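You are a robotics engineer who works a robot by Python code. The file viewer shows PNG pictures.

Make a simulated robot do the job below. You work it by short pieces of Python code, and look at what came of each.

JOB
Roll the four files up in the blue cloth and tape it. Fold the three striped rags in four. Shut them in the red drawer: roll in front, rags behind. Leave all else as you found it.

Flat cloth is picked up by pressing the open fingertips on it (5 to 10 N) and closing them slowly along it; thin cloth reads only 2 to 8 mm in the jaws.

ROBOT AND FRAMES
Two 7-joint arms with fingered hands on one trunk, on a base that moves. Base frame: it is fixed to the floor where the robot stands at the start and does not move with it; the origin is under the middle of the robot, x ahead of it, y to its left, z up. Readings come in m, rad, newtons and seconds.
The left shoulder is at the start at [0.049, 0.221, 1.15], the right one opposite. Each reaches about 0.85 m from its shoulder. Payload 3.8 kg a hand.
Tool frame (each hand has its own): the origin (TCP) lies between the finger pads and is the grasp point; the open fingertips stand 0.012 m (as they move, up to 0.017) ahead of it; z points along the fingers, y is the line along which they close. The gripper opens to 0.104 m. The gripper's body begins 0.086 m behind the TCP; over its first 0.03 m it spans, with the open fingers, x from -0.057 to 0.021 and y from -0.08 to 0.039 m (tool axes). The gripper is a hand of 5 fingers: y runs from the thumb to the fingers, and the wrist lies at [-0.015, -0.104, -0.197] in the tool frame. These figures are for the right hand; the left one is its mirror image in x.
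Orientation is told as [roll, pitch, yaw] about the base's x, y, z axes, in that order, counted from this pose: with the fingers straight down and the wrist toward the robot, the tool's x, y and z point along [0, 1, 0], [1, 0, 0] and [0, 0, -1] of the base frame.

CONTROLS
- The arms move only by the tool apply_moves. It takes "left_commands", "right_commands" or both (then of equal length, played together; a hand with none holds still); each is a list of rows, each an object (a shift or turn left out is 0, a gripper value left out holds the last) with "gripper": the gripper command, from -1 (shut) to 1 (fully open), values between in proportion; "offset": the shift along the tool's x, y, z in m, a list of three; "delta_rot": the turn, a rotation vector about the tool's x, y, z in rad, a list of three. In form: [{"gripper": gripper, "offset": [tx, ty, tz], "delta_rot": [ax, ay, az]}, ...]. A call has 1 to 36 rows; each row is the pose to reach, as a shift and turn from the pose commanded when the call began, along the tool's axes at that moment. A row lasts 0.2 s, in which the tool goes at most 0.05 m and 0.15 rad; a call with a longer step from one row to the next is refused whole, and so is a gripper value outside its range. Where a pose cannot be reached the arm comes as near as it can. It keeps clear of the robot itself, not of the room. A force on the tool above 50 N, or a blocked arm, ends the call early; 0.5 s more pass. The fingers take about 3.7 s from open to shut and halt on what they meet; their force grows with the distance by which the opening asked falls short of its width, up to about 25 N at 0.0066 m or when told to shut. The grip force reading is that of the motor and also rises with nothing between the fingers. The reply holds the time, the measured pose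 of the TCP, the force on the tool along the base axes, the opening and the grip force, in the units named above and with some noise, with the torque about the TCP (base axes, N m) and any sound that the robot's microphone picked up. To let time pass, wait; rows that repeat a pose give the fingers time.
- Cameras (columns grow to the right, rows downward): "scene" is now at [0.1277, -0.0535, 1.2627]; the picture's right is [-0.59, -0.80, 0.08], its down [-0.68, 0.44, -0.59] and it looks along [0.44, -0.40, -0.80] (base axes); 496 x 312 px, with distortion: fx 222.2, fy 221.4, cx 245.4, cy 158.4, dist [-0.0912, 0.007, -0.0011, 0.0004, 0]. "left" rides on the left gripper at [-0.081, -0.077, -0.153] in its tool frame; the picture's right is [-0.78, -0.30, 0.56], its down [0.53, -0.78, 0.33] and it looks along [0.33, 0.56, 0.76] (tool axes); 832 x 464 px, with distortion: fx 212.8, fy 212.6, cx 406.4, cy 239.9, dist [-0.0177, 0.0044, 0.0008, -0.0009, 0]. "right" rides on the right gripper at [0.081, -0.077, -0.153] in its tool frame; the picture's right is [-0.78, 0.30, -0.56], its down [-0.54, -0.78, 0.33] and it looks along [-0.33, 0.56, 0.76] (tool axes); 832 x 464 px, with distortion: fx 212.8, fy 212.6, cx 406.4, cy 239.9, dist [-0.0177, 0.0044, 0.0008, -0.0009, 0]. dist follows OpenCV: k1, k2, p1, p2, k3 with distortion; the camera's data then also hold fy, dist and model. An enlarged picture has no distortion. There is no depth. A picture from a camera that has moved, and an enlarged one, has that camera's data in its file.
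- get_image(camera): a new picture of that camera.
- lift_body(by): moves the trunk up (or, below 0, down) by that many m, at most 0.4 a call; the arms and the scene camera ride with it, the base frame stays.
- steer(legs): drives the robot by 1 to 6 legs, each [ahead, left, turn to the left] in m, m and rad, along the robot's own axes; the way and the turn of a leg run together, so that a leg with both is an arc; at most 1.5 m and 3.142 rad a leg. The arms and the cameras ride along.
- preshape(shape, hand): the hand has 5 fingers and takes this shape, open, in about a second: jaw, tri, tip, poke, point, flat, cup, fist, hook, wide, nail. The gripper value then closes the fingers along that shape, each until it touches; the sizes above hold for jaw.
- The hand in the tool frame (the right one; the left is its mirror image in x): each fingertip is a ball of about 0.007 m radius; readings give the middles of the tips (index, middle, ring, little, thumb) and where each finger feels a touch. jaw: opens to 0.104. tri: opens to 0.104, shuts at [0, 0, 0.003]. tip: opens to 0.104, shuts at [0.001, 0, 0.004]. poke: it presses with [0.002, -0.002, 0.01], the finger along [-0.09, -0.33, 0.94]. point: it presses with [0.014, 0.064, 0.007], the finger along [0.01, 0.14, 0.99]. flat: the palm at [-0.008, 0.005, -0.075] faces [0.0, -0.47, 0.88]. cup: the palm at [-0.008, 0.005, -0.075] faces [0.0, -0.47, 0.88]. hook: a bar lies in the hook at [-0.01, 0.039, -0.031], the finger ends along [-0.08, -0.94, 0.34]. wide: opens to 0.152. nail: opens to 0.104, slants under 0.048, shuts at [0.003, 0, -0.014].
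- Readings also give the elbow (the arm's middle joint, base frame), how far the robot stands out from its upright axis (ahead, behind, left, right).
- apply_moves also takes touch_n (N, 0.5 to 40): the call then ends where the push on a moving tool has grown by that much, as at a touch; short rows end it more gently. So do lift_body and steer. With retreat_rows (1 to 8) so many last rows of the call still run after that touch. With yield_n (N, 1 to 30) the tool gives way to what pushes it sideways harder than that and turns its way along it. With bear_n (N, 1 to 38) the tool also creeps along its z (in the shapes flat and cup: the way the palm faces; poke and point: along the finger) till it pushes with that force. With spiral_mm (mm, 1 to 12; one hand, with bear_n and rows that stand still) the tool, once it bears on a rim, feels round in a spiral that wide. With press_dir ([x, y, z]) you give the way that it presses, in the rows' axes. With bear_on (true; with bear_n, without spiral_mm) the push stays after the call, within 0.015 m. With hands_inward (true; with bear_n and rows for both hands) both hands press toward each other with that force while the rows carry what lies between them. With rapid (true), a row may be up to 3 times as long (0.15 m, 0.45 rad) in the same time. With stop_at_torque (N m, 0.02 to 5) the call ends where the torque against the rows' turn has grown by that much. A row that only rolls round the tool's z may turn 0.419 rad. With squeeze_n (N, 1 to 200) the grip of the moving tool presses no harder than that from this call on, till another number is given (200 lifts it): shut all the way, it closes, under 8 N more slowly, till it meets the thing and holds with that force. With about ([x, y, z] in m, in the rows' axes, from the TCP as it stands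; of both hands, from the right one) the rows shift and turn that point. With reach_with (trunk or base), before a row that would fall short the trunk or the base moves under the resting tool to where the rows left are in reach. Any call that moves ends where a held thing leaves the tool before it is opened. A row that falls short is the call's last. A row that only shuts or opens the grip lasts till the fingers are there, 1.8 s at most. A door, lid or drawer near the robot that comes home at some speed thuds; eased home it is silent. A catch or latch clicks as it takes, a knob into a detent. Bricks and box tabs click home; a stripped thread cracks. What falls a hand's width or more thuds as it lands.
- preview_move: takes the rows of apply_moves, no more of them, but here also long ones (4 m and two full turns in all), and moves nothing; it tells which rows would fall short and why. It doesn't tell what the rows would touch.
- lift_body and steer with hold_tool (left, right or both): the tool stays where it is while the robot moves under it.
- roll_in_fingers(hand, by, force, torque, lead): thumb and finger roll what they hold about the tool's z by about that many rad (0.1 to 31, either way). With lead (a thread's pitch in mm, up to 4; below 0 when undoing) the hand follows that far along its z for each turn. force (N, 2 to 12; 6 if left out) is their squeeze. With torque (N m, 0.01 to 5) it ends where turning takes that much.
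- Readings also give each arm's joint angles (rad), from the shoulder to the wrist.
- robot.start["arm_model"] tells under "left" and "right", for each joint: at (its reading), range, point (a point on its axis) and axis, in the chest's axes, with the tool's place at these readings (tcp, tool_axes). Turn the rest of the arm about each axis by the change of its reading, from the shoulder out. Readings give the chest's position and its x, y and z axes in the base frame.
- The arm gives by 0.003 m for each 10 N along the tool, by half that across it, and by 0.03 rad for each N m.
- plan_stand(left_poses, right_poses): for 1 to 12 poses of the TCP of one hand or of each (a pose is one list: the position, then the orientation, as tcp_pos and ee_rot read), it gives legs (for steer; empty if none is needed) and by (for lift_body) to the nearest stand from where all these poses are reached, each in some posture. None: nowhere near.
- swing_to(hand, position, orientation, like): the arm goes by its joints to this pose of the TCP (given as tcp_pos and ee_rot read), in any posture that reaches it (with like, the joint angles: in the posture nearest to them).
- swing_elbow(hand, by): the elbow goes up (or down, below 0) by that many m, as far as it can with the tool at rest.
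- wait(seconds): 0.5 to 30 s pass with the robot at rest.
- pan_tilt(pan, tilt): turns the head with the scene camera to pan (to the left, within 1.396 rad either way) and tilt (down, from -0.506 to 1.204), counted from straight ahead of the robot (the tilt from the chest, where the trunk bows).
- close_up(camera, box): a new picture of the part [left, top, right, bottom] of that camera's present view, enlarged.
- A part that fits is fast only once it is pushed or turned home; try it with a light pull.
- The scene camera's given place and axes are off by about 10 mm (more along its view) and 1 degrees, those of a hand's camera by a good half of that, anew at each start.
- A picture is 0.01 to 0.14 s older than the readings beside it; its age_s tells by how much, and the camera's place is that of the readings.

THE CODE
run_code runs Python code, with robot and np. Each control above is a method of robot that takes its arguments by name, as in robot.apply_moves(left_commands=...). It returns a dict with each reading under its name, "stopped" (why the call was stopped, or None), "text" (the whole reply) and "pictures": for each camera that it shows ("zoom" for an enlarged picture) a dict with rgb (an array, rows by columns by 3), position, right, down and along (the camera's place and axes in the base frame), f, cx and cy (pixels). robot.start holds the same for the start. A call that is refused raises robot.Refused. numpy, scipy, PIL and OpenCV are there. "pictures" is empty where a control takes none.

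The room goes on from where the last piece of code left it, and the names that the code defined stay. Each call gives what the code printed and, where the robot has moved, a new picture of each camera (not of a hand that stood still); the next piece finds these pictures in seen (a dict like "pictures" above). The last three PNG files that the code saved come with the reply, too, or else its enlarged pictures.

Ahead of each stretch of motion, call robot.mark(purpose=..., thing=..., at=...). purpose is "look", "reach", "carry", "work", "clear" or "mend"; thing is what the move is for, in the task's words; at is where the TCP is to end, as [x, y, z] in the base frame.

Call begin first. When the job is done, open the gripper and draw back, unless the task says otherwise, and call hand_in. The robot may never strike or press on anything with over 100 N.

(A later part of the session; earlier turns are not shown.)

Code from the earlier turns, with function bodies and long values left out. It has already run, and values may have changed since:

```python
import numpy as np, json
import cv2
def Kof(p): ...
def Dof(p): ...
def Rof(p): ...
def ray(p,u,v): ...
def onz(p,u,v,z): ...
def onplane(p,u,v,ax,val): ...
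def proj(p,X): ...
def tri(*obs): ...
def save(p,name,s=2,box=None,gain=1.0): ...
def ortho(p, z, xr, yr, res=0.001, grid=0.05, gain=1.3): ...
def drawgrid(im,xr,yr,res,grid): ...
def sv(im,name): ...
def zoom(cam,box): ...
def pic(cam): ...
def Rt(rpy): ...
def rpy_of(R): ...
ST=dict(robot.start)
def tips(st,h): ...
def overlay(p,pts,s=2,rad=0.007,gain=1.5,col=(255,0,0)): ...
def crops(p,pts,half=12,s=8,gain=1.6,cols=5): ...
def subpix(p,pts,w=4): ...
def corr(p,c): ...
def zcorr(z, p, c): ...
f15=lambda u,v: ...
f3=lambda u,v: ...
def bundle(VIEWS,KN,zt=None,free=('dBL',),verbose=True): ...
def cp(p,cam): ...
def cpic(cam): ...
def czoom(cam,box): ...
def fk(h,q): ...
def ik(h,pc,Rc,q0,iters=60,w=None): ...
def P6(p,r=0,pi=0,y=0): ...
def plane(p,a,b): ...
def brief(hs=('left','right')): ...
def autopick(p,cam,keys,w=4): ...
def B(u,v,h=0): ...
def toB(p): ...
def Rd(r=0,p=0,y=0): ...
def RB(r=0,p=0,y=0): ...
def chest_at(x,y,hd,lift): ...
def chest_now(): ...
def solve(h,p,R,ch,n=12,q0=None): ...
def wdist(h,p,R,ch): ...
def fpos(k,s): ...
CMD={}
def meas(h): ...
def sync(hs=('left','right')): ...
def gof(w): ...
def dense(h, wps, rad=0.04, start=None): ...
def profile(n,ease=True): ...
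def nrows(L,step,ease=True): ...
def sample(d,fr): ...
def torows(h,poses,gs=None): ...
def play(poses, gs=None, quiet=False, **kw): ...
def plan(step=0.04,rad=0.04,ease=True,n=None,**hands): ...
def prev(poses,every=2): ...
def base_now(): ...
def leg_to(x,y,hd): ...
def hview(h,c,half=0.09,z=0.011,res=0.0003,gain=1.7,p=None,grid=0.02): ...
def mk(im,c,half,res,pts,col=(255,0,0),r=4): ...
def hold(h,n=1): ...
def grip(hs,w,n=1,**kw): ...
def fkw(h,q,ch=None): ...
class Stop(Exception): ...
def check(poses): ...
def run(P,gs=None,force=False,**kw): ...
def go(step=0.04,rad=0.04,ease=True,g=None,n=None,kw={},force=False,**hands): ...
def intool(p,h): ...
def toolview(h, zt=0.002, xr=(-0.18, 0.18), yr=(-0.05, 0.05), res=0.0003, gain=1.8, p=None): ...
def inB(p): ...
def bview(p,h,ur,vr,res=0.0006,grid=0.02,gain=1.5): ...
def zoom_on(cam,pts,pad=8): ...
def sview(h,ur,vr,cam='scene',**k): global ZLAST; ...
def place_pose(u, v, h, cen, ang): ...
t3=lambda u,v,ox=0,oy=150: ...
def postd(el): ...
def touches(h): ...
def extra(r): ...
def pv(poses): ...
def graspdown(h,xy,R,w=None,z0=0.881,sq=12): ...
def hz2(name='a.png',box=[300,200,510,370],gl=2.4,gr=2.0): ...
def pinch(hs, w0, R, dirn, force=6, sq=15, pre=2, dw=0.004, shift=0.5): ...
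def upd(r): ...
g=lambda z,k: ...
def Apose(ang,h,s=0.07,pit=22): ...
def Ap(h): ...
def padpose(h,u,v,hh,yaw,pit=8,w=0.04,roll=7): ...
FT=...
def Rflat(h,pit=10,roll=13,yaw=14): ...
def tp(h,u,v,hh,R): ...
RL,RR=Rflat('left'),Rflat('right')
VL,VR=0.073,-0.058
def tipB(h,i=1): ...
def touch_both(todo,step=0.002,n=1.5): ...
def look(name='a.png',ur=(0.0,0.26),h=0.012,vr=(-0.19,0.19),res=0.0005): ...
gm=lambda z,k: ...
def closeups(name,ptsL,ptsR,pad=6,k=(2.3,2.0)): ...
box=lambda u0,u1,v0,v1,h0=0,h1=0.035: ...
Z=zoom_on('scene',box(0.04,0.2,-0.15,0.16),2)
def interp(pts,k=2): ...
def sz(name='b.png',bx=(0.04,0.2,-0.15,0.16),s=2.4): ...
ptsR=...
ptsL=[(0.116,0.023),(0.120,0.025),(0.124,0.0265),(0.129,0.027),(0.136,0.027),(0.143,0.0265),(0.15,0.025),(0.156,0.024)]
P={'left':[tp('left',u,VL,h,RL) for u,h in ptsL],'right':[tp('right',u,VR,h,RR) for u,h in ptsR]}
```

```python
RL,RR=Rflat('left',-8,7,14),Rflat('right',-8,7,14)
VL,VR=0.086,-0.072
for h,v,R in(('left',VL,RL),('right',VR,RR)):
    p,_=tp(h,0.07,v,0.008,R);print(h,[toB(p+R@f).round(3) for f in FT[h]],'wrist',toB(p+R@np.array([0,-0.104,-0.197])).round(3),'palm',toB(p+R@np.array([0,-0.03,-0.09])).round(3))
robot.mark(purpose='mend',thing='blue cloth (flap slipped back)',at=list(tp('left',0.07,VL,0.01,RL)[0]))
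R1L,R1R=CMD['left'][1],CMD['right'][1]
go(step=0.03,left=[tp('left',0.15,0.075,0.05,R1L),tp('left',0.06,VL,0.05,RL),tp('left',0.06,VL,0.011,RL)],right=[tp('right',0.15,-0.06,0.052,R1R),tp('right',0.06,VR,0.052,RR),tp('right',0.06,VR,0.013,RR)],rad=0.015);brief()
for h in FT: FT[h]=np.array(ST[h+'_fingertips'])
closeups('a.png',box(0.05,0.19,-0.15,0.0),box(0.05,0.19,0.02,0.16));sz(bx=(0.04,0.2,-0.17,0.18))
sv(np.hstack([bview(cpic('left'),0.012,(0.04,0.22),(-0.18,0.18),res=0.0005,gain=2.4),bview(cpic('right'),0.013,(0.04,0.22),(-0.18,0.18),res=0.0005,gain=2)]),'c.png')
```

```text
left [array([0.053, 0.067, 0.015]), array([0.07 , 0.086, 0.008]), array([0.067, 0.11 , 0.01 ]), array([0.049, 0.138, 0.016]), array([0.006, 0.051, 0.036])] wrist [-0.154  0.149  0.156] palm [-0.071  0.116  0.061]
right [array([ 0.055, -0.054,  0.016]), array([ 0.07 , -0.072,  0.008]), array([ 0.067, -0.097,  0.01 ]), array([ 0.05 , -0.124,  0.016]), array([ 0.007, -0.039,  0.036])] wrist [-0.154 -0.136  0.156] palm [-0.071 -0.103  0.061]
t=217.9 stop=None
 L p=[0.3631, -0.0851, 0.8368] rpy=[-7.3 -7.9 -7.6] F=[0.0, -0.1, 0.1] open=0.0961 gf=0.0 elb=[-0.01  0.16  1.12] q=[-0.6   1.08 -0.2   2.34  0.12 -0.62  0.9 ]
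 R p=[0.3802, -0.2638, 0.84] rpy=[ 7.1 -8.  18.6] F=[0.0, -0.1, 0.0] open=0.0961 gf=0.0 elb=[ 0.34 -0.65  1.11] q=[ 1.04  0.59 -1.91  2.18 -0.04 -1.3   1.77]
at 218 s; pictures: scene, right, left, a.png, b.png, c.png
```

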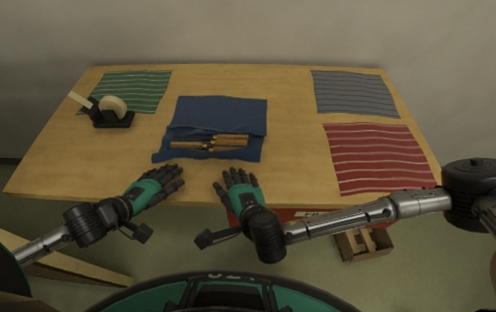

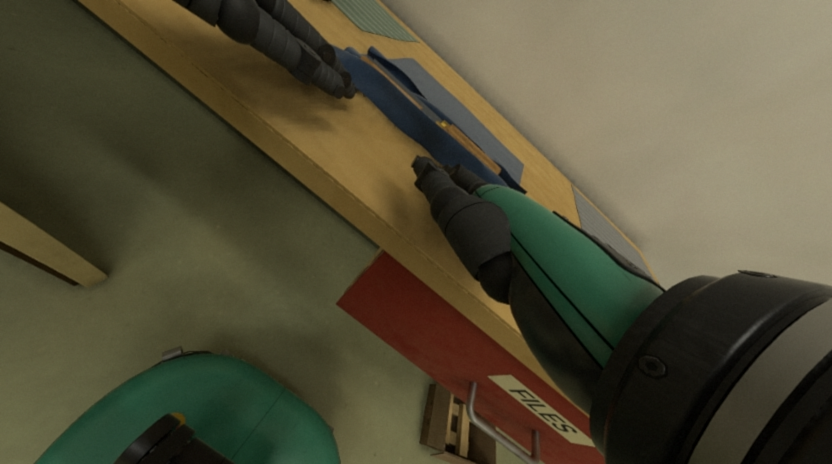

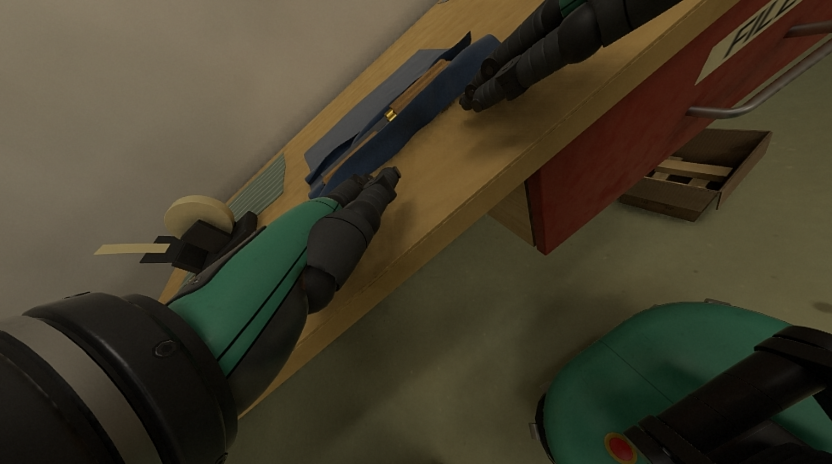

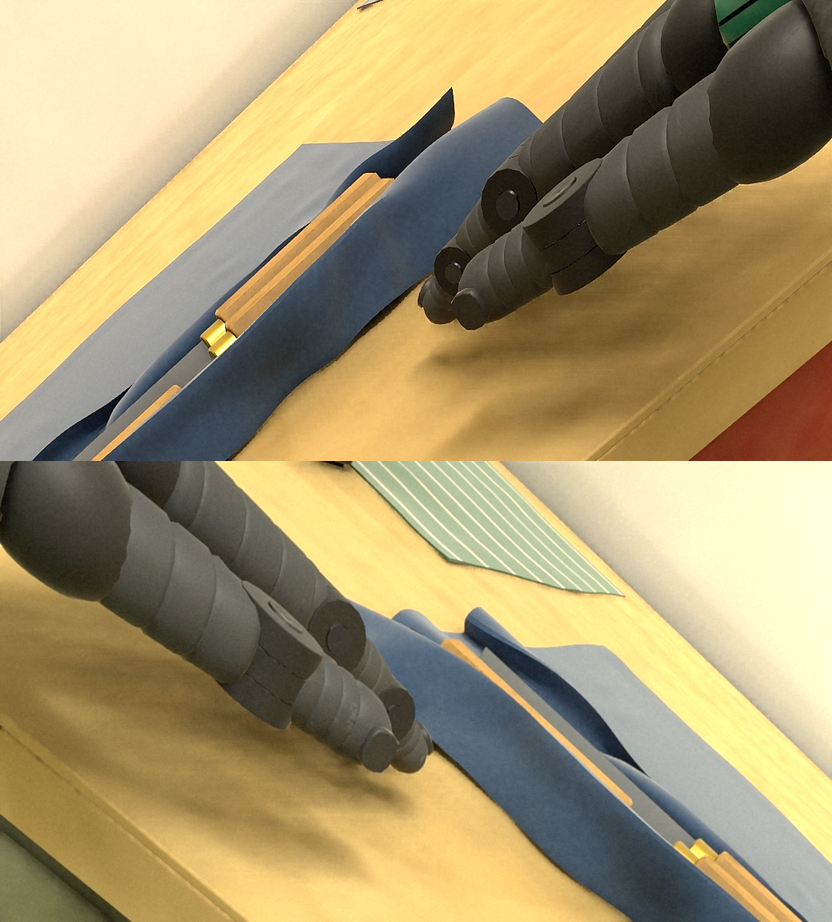

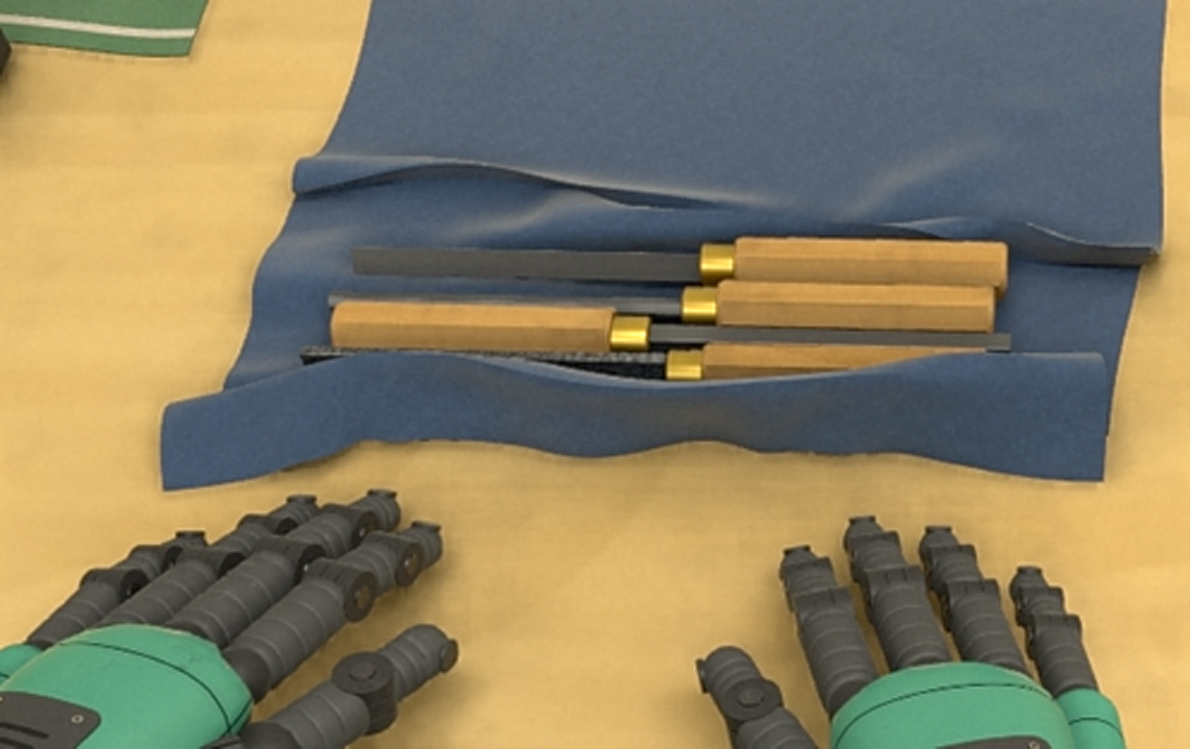

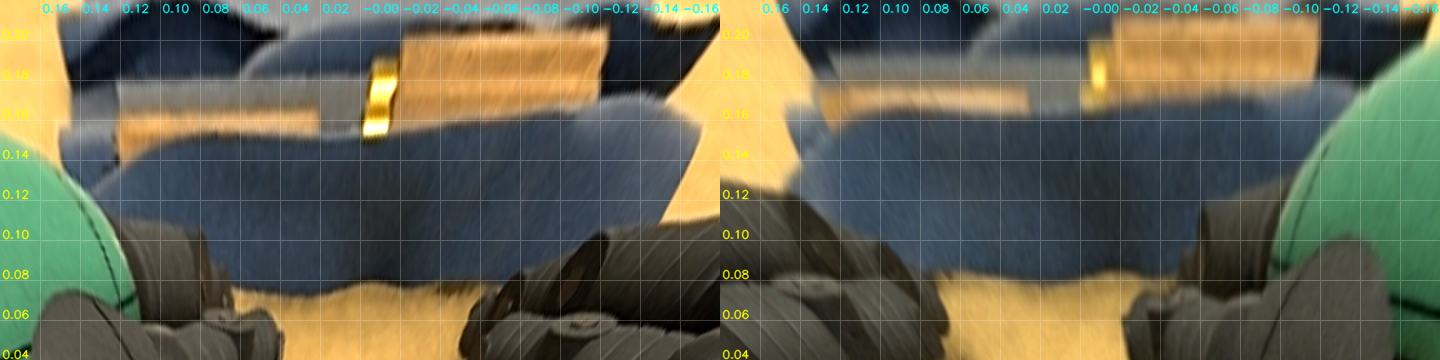

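```python
sv(sview(0.012,(0.04,0.22),(-0.18,0.18),res=0.0003,gain=2),'a.png')
print(tipB('left'),tipB('right'))
```

```text
[0.0591 0.0853 0.0117] [ 0.0605 -0.0731  0.0136]
at 218 s; pictures: a.png
```

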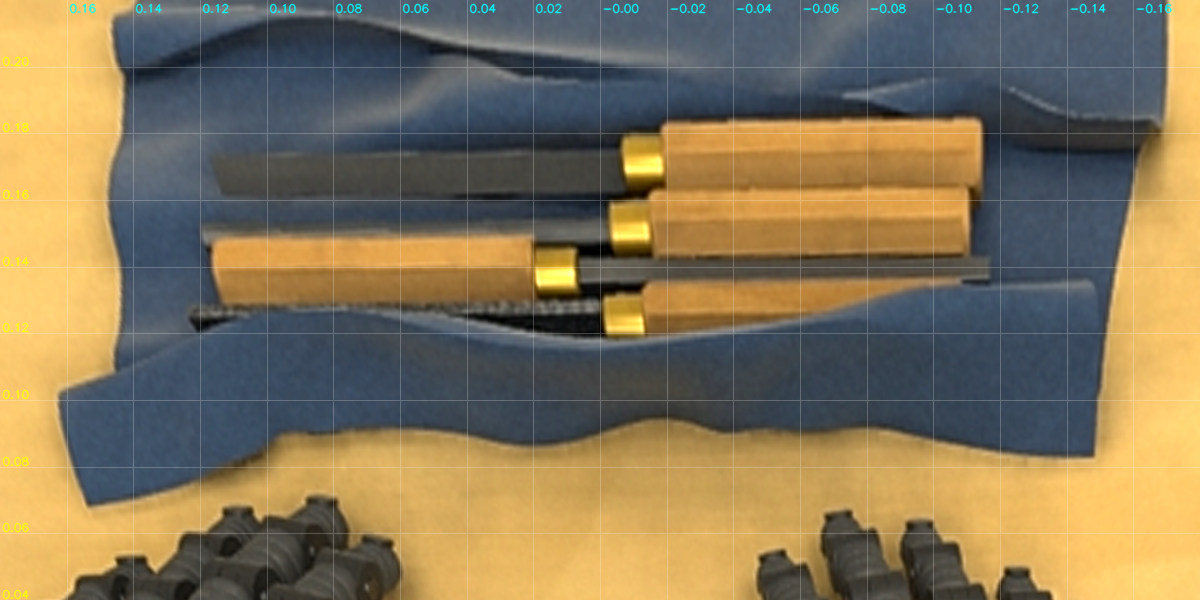

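```python
robot.mark(purpose='work',thing='blue cloth (push the near edge over the files)',at=list(tp('left',0.16,VL,0.024,RL)[0]))
ptsR=[(0.068,0.0095),(0.08,0.0082),(0.092,0.0082),(0.101,0.0082),(0.107,0.0085),(0.109,0.012),(0.111,0.016),(0.1135,0.020),(0.117,0.0235),(0.121,0.0255),(0.126,0.0265)]
ptsL=[(0.068,0.008),(0.08,0.0066),(0.092,0.0066),(0.103,0.0066),(0.110,0.007),(0.112,0.011),(0.1135,0.015),(0.115,0.0185),(0.118,0.0215),(0.121,0.0235),(0.126,0.0245)]
P={'left':[tp('left',u,VL,h,RL) for u,h in ptsL],'right':[tp('right',u,VR,h,RR) for u,h in ptsR]}
run(P);brief();print(ST['left_touch'],ST['right_touch'],[toB(tips(ST,h)[1]).round(4) for h in FT])
closeups('a.png',box(0.07,0.19,-0.15,0.0),box(0.07,0.19,0.02,0.16));sz(bx=(0.04,0.2,-0.17,0.18))
```

```text
t=220.4 stop=None
 L p=[0.43, -0.0772, 0.8493] rpy=[-7.4 -7.9 -7.7] F=[-0.1, -0.3, 0.4] open=0.0961 gf=0.0 elb=[0.04 0.16 1.1 ] q=[-0.22  1.06 -0.37  2.21  0.36 -0.69  0.76]
 R p=[0.446, -0.2553, 0.8538] rpy=[ 7.1 -8.  18.6] F=[-0.5, 0.1, 0.3] open=0.0961 gf=0.1 elb=[ 0.35 -0.65  1.12] q=[ 1.12  0.59 -1.83  2.07  0.12 -1.17  1.68]
None None [array([0.1265, 0.0871, 0.0246]), array([ 0.1245, -0.0689,  0.029 ])]
at 221 s; pictures: scene, right, left, a.png, b.png
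```

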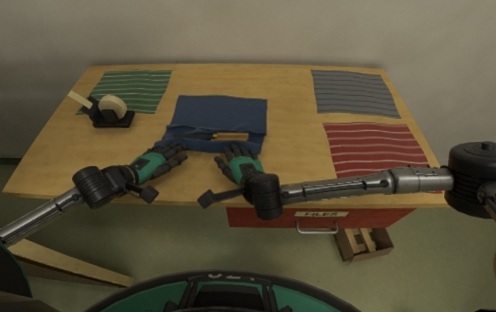

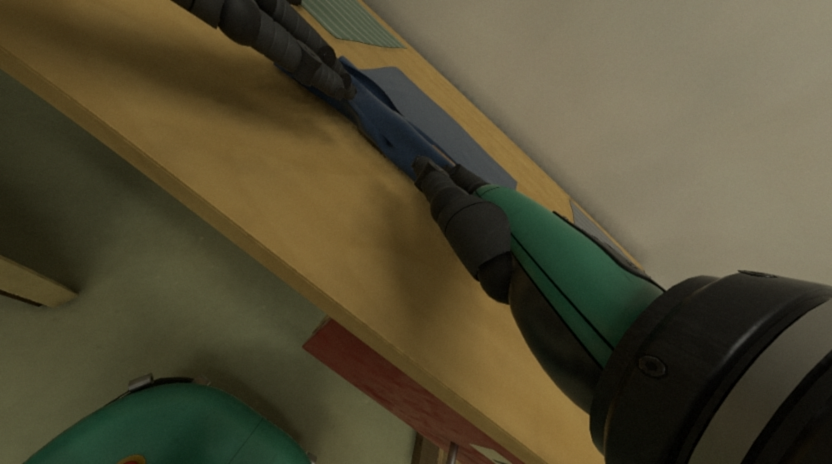

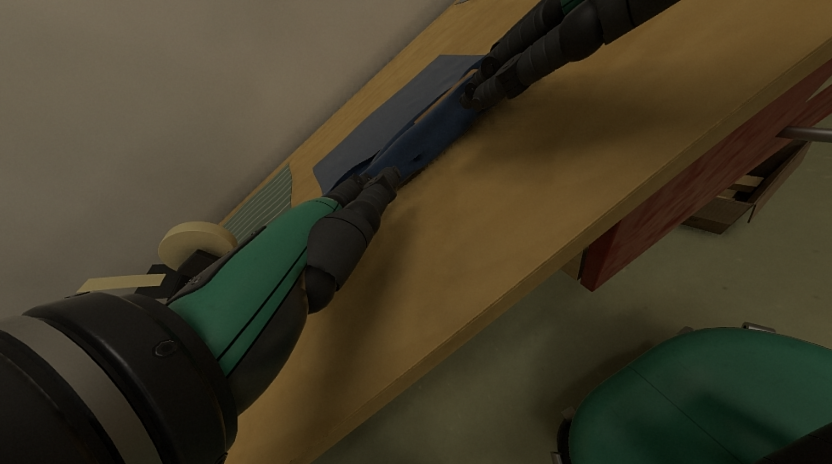

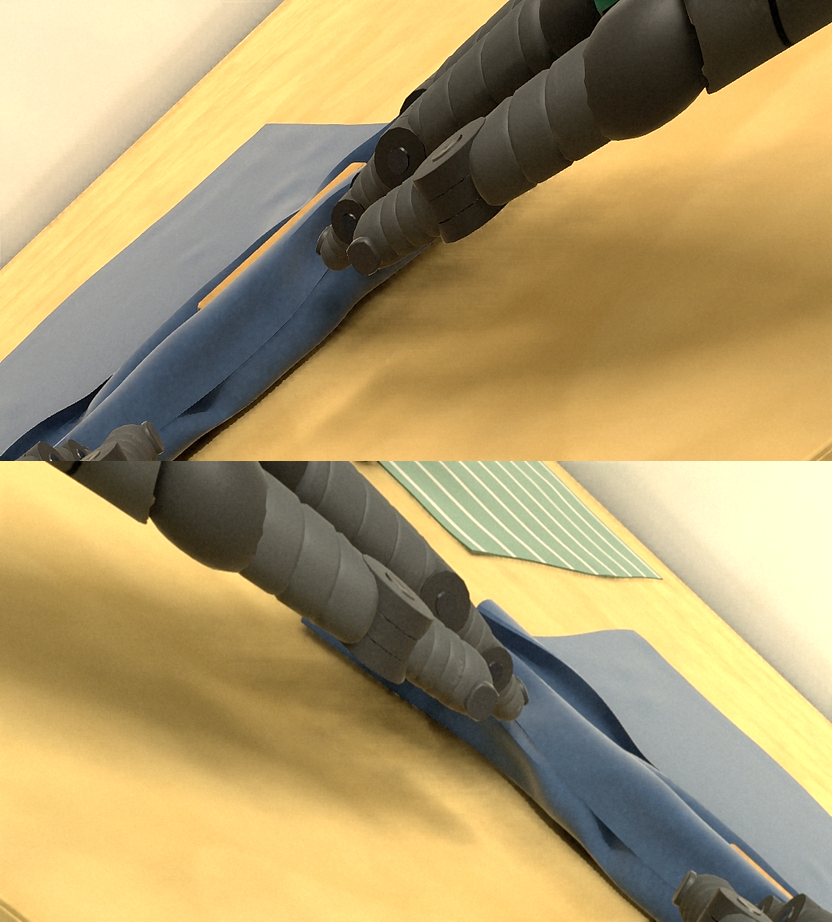

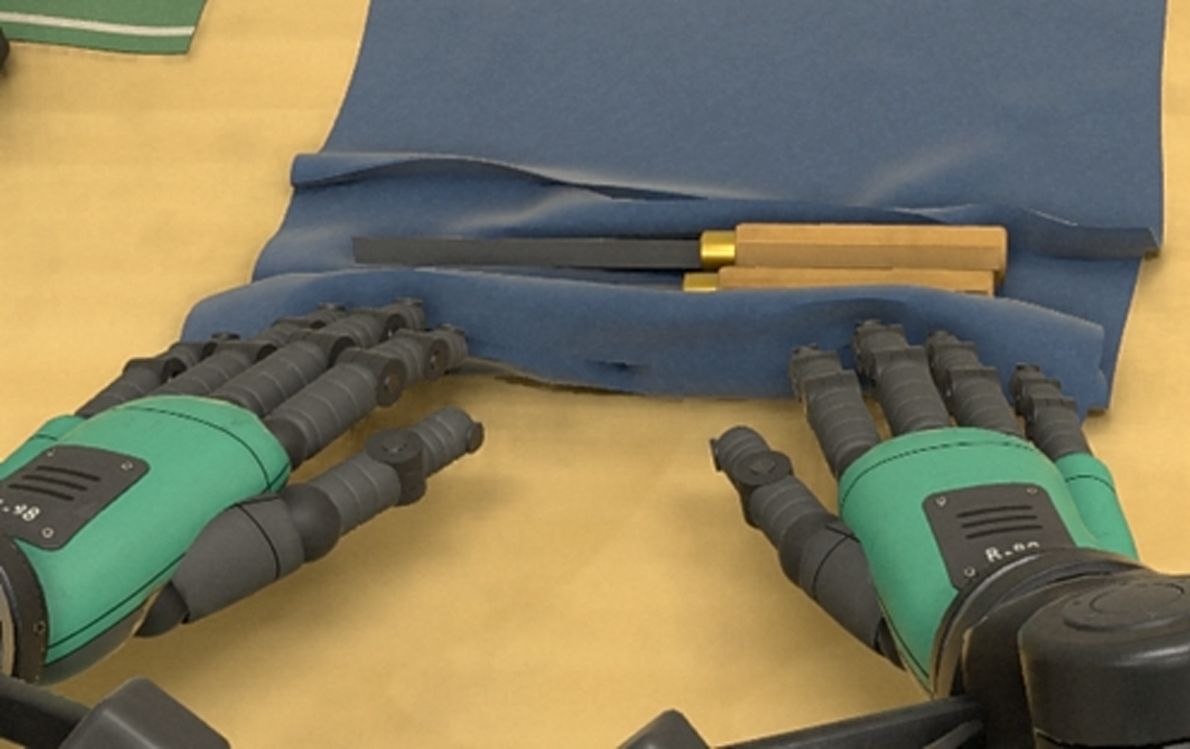

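```python
us=np.linspace(0.131,0.172,8)
P={'left':[tp('left',u,VL,h,RL) for u,h in zip(us,[0.023,0.0225,0.0225,0.022,0.020,0.018,0.018,0.0185])],'right':[tp('right',u,VR,h,RR) for u,h in zip(us,[0.0255,0.025,0.0245,0.0245,0.025,0.025,0.025,0.025])]}
run(P);brief();print(ST['left_touch'],ST['right_touch'],[toB(tips(ST,h)[1]).round(4) for h in FT])
closeups('a.png',box(0.09,0.21,-0.15,0.0),box(0.09,0.21,0.02,0.16));sz(bx=(0.06,0.24,-0.17,0.18))
```

```text
t=222.8 stop=None
 L p=[0.4756, -0.0732, 0.8438] rpy=[-7.3 -8.2 -7.8] F=[-0.7, 0.2, 1.4] open=0.0961 gf=0.1 elb=[0.07 0.14 1.08] q=[-0.01  0.97 -0.47  2.06  0.47 -0.71  0.64]
 R p=[0.4916, -0.2515, 0.8519] rpy=[ 7.1 -8.  18.7] F=[-0.6, 0.0, 0.0] open=0.0961 gf=0.1 elb=[ 0.36 -0.64  1.13] q=[ 1.16  0.56 -1.8   1.93  0.2  -1.06  1.63]
None None [array([0.1713, 0.0867, 0.0184]), array([ 0.1711, -0.071 ,  0.0252])]
at 223 s; pictures: scene, right, left, a.png, b.png
```

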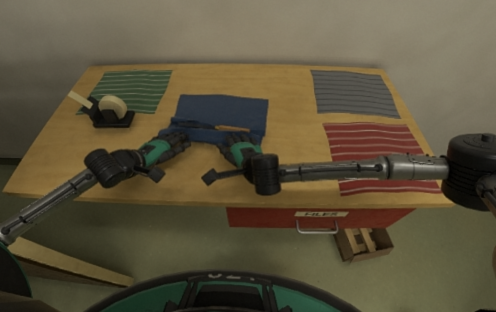

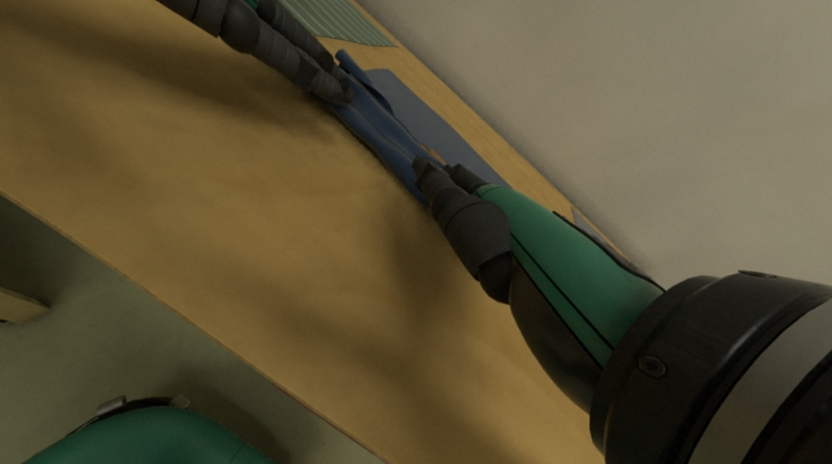

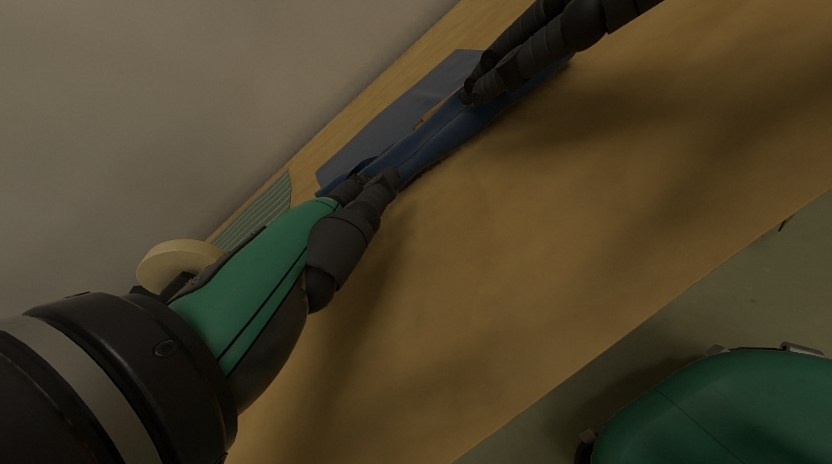

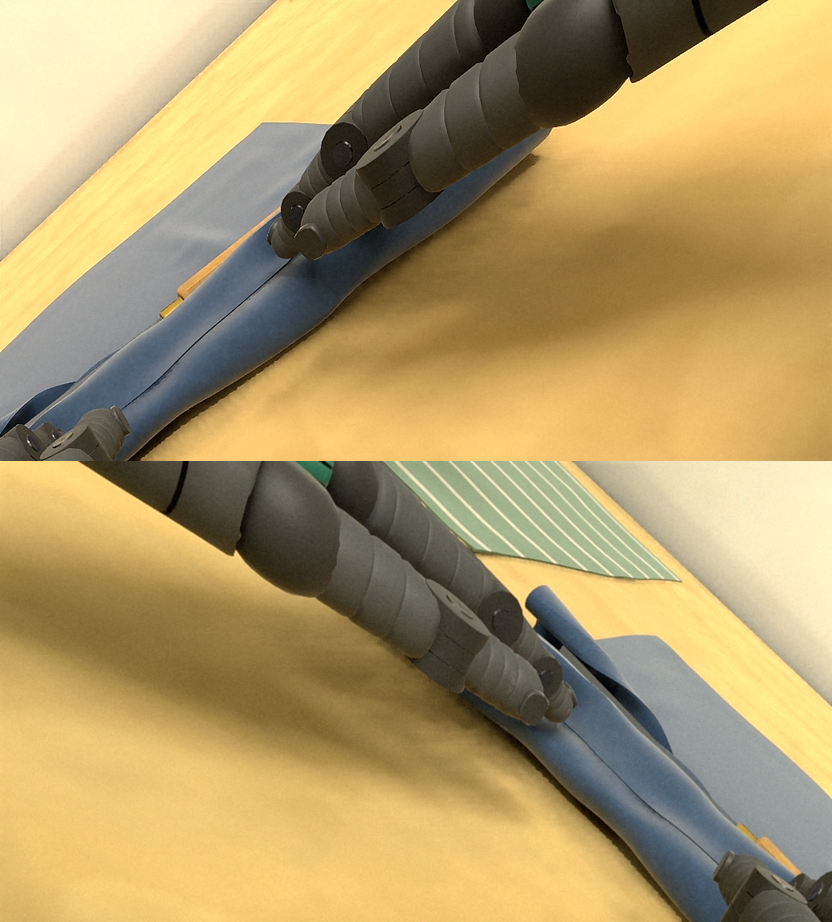

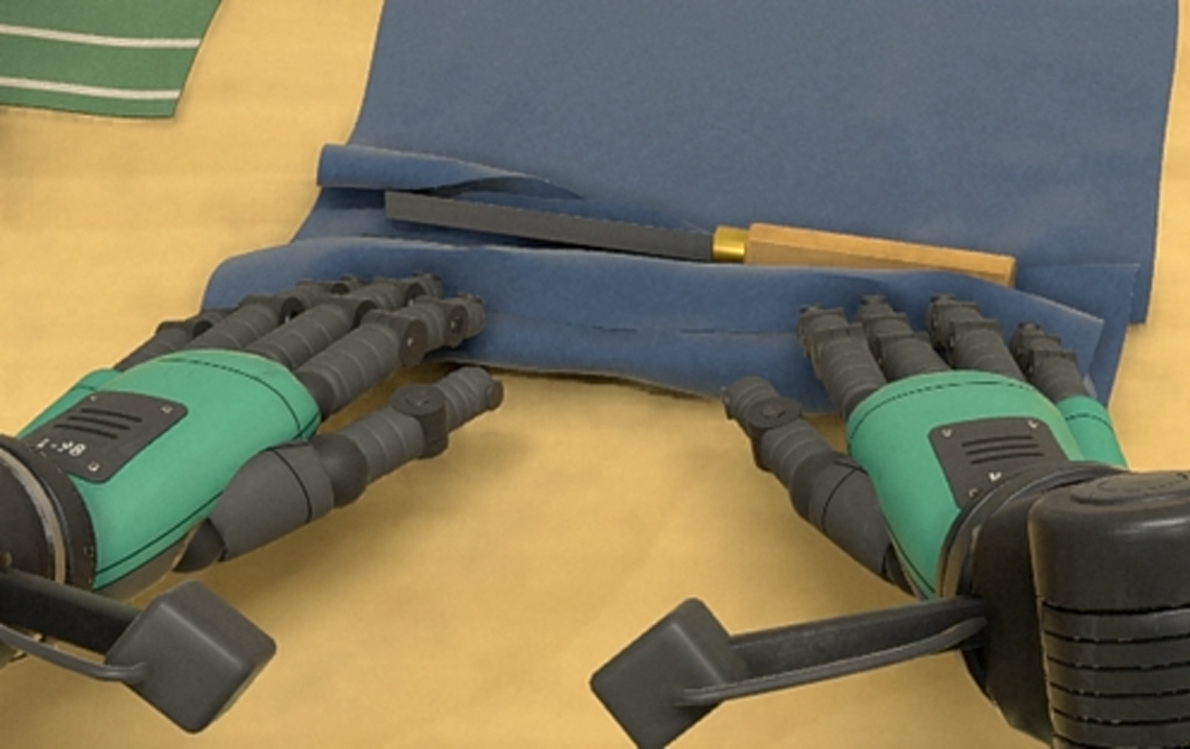

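```python
robot.mark(purpose='clear',thing='blue cloth',at=list(tp('left',0.2,0.11,0.075,RL)[0]))
go(step=0.015,left=[tp('left',0.176,VL,0.04,RL),tp('left',0.19,VL+0.03,0.075,RL)],right=[tp('right',0.176,VR,0.045,RR),tp('right',0.19,VR-0.03,0.078,RR)],rad=0.01);brief()
closeups('a.png',box(0.11,0.25,-0.16,0.0),box(0.11,0.25,0.02,0.17));sz(bx=(0.08,0.3,-0.17,0.18))
sv(sview(0.012,(0.08,0.42),(-0.2,0.2),res=0.0004,gain=2),'c.png')
```

```text
t=224.8 stop=None
 L p=[0.4912, -0.0424, 0.8996] rpy=[-7.4 -7.8 -7.8] F=[-0.1, 0.0, -0.1] open=0.0961 gf=0.1 elb=[0.08 0.17 1.12] q=[ 0.05  1.12 -0.4   2.11  0.69 -0.75  0.59]
 R p=[0.5125, -0.2798, 0.9043] rpy=[ 7.1 -7.9 18.6] F=[-0.2, 0.1, -0.3] open=0.0961 gf=0.0 elb=[ 0.36 -0.67  1.17] q=[ 1.27  0.69 -1.75  2.04  0.35 -1.04  1.53]
at 225 s; pictures: scene, right, left, a.png, b.png, c.png
```

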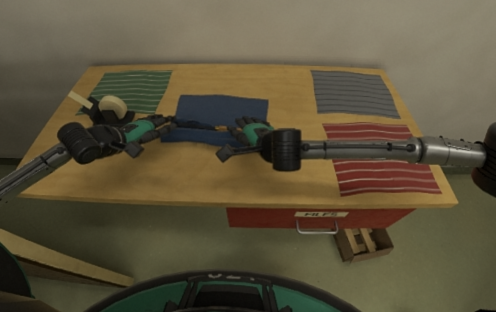

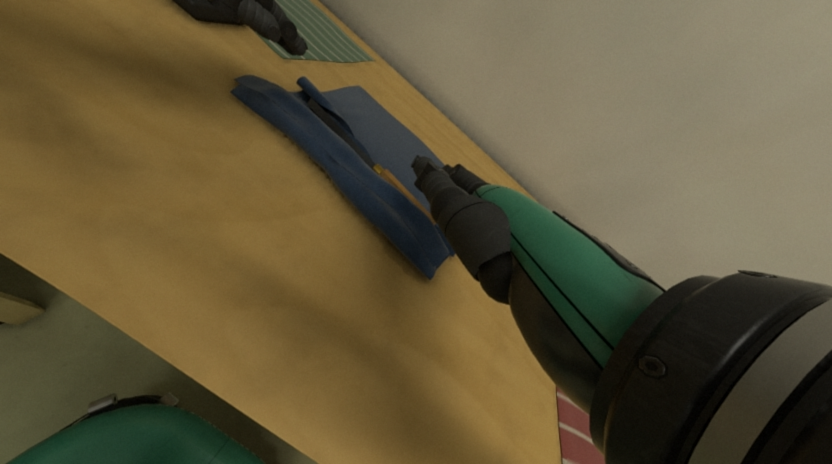

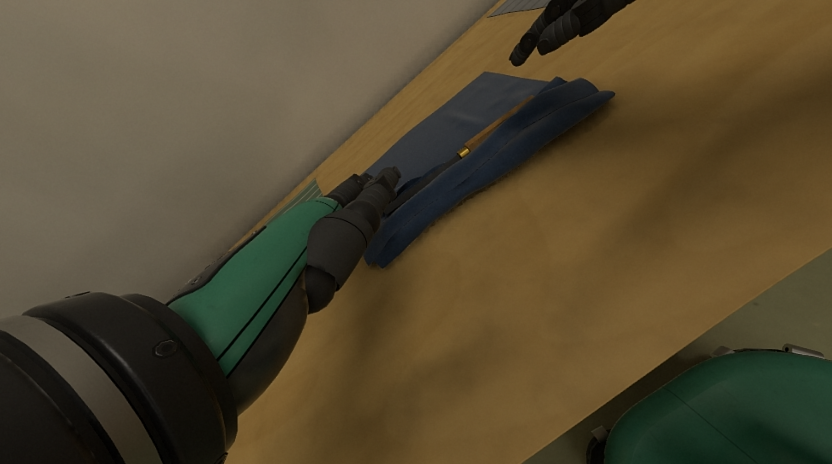

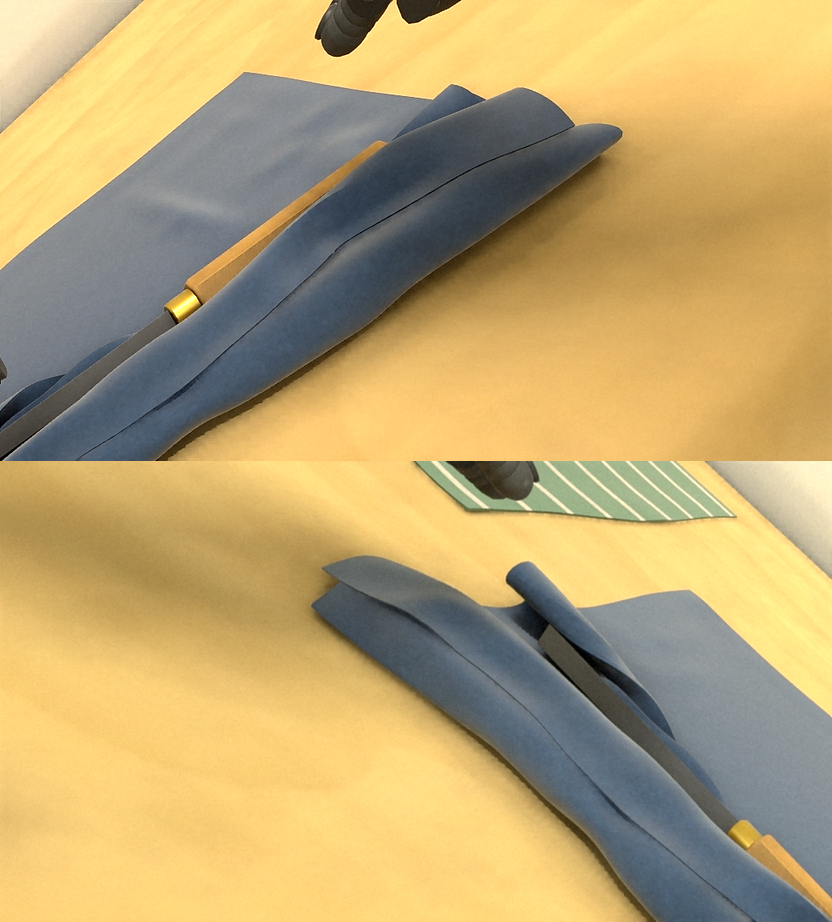

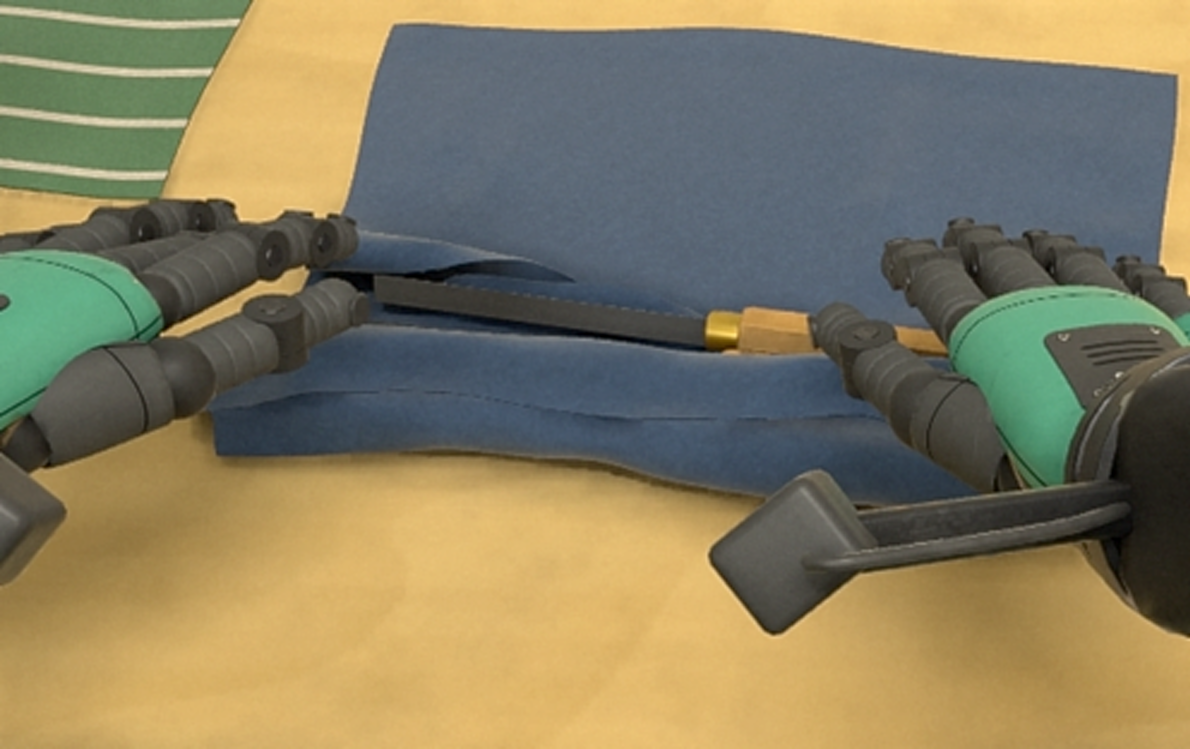

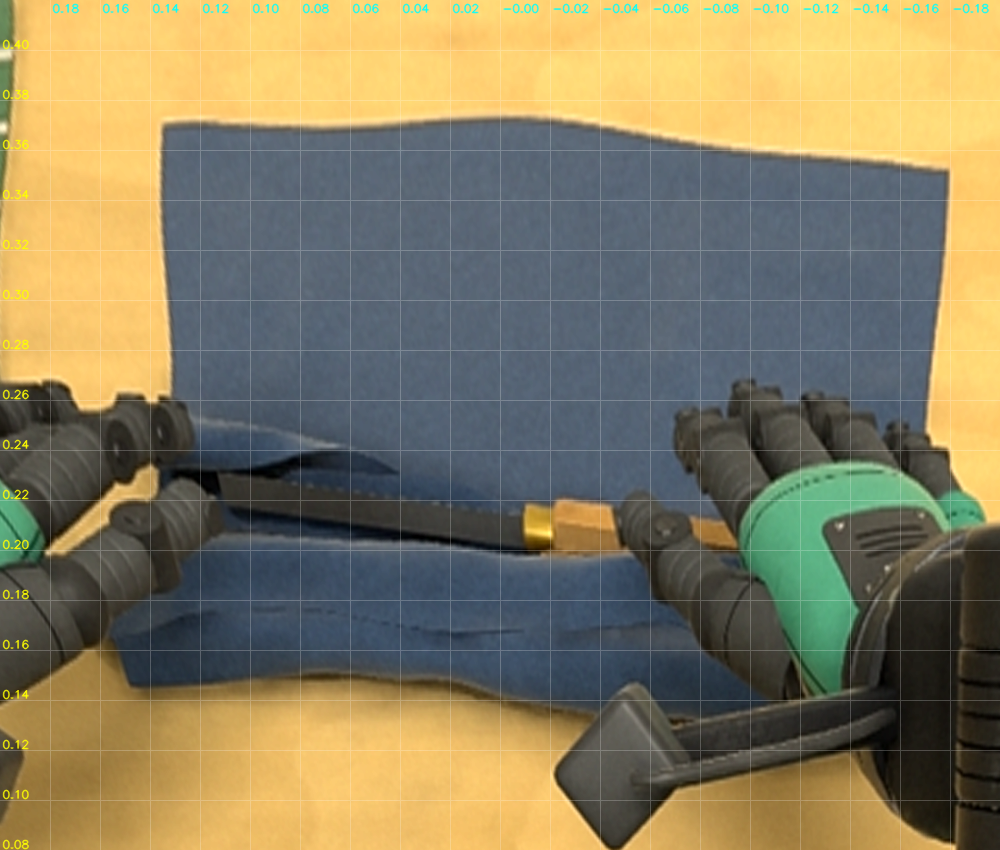

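```python
import inspect
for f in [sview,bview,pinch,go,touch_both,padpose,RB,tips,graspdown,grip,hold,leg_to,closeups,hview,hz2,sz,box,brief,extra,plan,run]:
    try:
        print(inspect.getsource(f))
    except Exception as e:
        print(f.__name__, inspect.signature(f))
p=cpic('scene'); save(p,'s.png',2,1.0)
print(ST['text'] if 'text' in ST else ST.keys())
```

```text
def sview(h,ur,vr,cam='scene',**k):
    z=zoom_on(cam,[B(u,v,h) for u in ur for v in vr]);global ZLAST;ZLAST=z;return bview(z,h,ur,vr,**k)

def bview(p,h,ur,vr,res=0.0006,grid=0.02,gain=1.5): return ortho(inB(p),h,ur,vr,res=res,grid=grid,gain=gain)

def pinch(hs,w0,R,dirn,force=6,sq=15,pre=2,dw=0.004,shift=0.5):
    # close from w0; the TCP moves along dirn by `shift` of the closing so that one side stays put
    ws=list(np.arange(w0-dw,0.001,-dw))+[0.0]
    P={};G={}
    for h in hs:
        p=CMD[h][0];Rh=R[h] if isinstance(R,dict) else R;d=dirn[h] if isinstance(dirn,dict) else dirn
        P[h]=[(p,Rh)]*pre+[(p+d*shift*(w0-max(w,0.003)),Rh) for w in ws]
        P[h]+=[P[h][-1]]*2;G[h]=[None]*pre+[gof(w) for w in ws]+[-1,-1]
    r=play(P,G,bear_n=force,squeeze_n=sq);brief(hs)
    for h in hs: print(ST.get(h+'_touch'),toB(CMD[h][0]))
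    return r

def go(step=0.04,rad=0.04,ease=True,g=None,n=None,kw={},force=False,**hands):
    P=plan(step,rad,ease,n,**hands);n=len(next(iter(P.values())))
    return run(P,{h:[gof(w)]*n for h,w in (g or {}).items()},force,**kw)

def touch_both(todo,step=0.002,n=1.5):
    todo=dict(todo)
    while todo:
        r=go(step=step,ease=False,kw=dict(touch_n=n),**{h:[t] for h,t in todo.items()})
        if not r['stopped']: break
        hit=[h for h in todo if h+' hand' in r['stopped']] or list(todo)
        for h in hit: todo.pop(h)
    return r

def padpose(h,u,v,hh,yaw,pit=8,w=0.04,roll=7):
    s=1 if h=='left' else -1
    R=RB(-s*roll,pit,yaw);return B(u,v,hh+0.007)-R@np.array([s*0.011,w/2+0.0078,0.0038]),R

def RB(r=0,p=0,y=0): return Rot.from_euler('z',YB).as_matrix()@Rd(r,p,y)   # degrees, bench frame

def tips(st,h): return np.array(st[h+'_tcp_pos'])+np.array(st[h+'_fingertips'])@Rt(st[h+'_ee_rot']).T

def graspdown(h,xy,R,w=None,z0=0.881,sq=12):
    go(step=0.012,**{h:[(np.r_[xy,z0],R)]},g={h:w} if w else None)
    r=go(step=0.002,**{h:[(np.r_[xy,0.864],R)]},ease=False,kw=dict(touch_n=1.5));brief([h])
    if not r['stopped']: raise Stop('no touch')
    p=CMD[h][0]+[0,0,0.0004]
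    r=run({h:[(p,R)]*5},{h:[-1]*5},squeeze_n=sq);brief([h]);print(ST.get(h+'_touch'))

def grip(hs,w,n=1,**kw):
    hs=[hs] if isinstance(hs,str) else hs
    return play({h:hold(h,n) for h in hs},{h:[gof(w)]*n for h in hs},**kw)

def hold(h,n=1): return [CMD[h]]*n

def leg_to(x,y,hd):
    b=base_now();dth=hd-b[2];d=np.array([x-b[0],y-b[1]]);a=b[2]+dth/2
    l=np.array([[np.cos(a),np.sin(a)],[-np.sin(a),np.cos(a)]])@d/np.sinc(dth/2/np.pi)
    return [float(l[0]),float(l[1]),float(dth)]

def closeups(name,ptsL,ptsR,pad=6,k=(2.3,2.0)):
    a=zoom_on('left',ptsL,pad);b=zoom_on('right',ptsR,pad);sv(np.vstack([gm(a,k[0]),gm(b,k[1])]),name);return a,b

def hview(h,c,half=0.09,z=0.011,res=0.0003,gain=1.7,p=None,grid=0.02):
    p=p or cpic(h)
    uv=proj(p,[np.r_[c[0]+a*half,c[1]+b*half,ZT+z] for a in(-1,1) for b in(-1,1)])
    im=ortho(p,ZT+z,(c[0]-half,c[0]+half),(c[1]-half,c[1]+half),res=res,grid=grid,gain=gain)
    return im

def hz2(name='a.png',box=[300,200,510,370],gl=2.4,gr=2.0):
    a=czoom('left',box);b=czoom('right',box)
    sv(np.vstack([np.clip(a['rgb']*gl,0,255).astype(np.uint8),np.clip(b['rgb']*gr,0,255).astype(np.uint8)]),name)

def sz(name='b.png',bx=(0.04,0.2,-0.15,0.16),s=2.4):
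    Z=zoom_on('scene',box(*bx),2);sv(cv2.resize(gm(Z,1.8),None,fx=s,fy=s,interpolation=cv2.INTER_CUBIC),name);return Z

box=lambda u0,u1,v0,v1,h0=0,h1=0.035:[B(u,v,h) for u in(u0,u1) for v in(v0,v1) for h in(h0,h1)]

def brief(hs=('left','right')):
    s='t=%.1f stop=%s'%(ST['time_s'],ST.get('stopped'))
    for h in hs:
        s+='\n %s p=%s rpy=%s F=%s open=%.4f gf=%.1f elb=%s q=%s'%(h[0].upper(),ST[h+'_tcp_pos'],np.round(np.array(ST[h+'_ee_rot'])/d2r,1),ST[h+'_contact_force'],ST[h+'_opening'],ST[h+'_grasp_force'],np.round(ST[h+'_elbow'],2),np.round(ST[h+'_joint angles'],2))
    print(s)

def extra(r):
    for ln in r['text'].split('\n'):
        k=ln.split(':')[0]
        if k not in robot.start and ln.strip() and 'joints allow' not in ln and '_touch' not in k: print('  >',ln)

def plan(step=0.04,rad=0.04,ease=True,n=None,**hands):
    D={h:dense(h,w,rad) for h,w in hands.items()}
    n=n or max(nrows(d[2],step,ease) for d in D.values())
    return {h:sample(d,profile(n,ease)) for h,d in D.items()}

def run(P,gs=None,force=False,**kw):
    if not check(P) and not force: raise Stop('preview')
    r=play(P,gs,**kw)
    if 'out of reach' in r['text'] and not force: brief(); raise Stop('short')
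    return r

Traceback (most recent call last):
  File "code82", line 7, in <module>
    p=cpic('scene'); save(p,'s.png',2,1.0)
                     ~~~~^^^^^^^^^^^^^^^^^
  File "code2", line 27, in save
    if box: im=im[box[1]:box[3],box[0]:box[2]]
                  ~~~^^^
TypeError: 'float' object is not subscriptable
at 225 s; pictures: none, as the robot has not moved
```

```python
p=cpic('scene'); sv(cv2.resize(gm(p,1.3),None,fx=2.4,fy=2.4,interpolation=cv2.INTER_CUBIC),'s.png')
im=sview(0.01,(0.05,0.45),(-0.25,0.22),res=0.0005)
sv(im,'o.png')
hz2('h.png',box=[200,100,620,400])
```

```text
at 225 s; pictures: s.png, o.png, h.png
```

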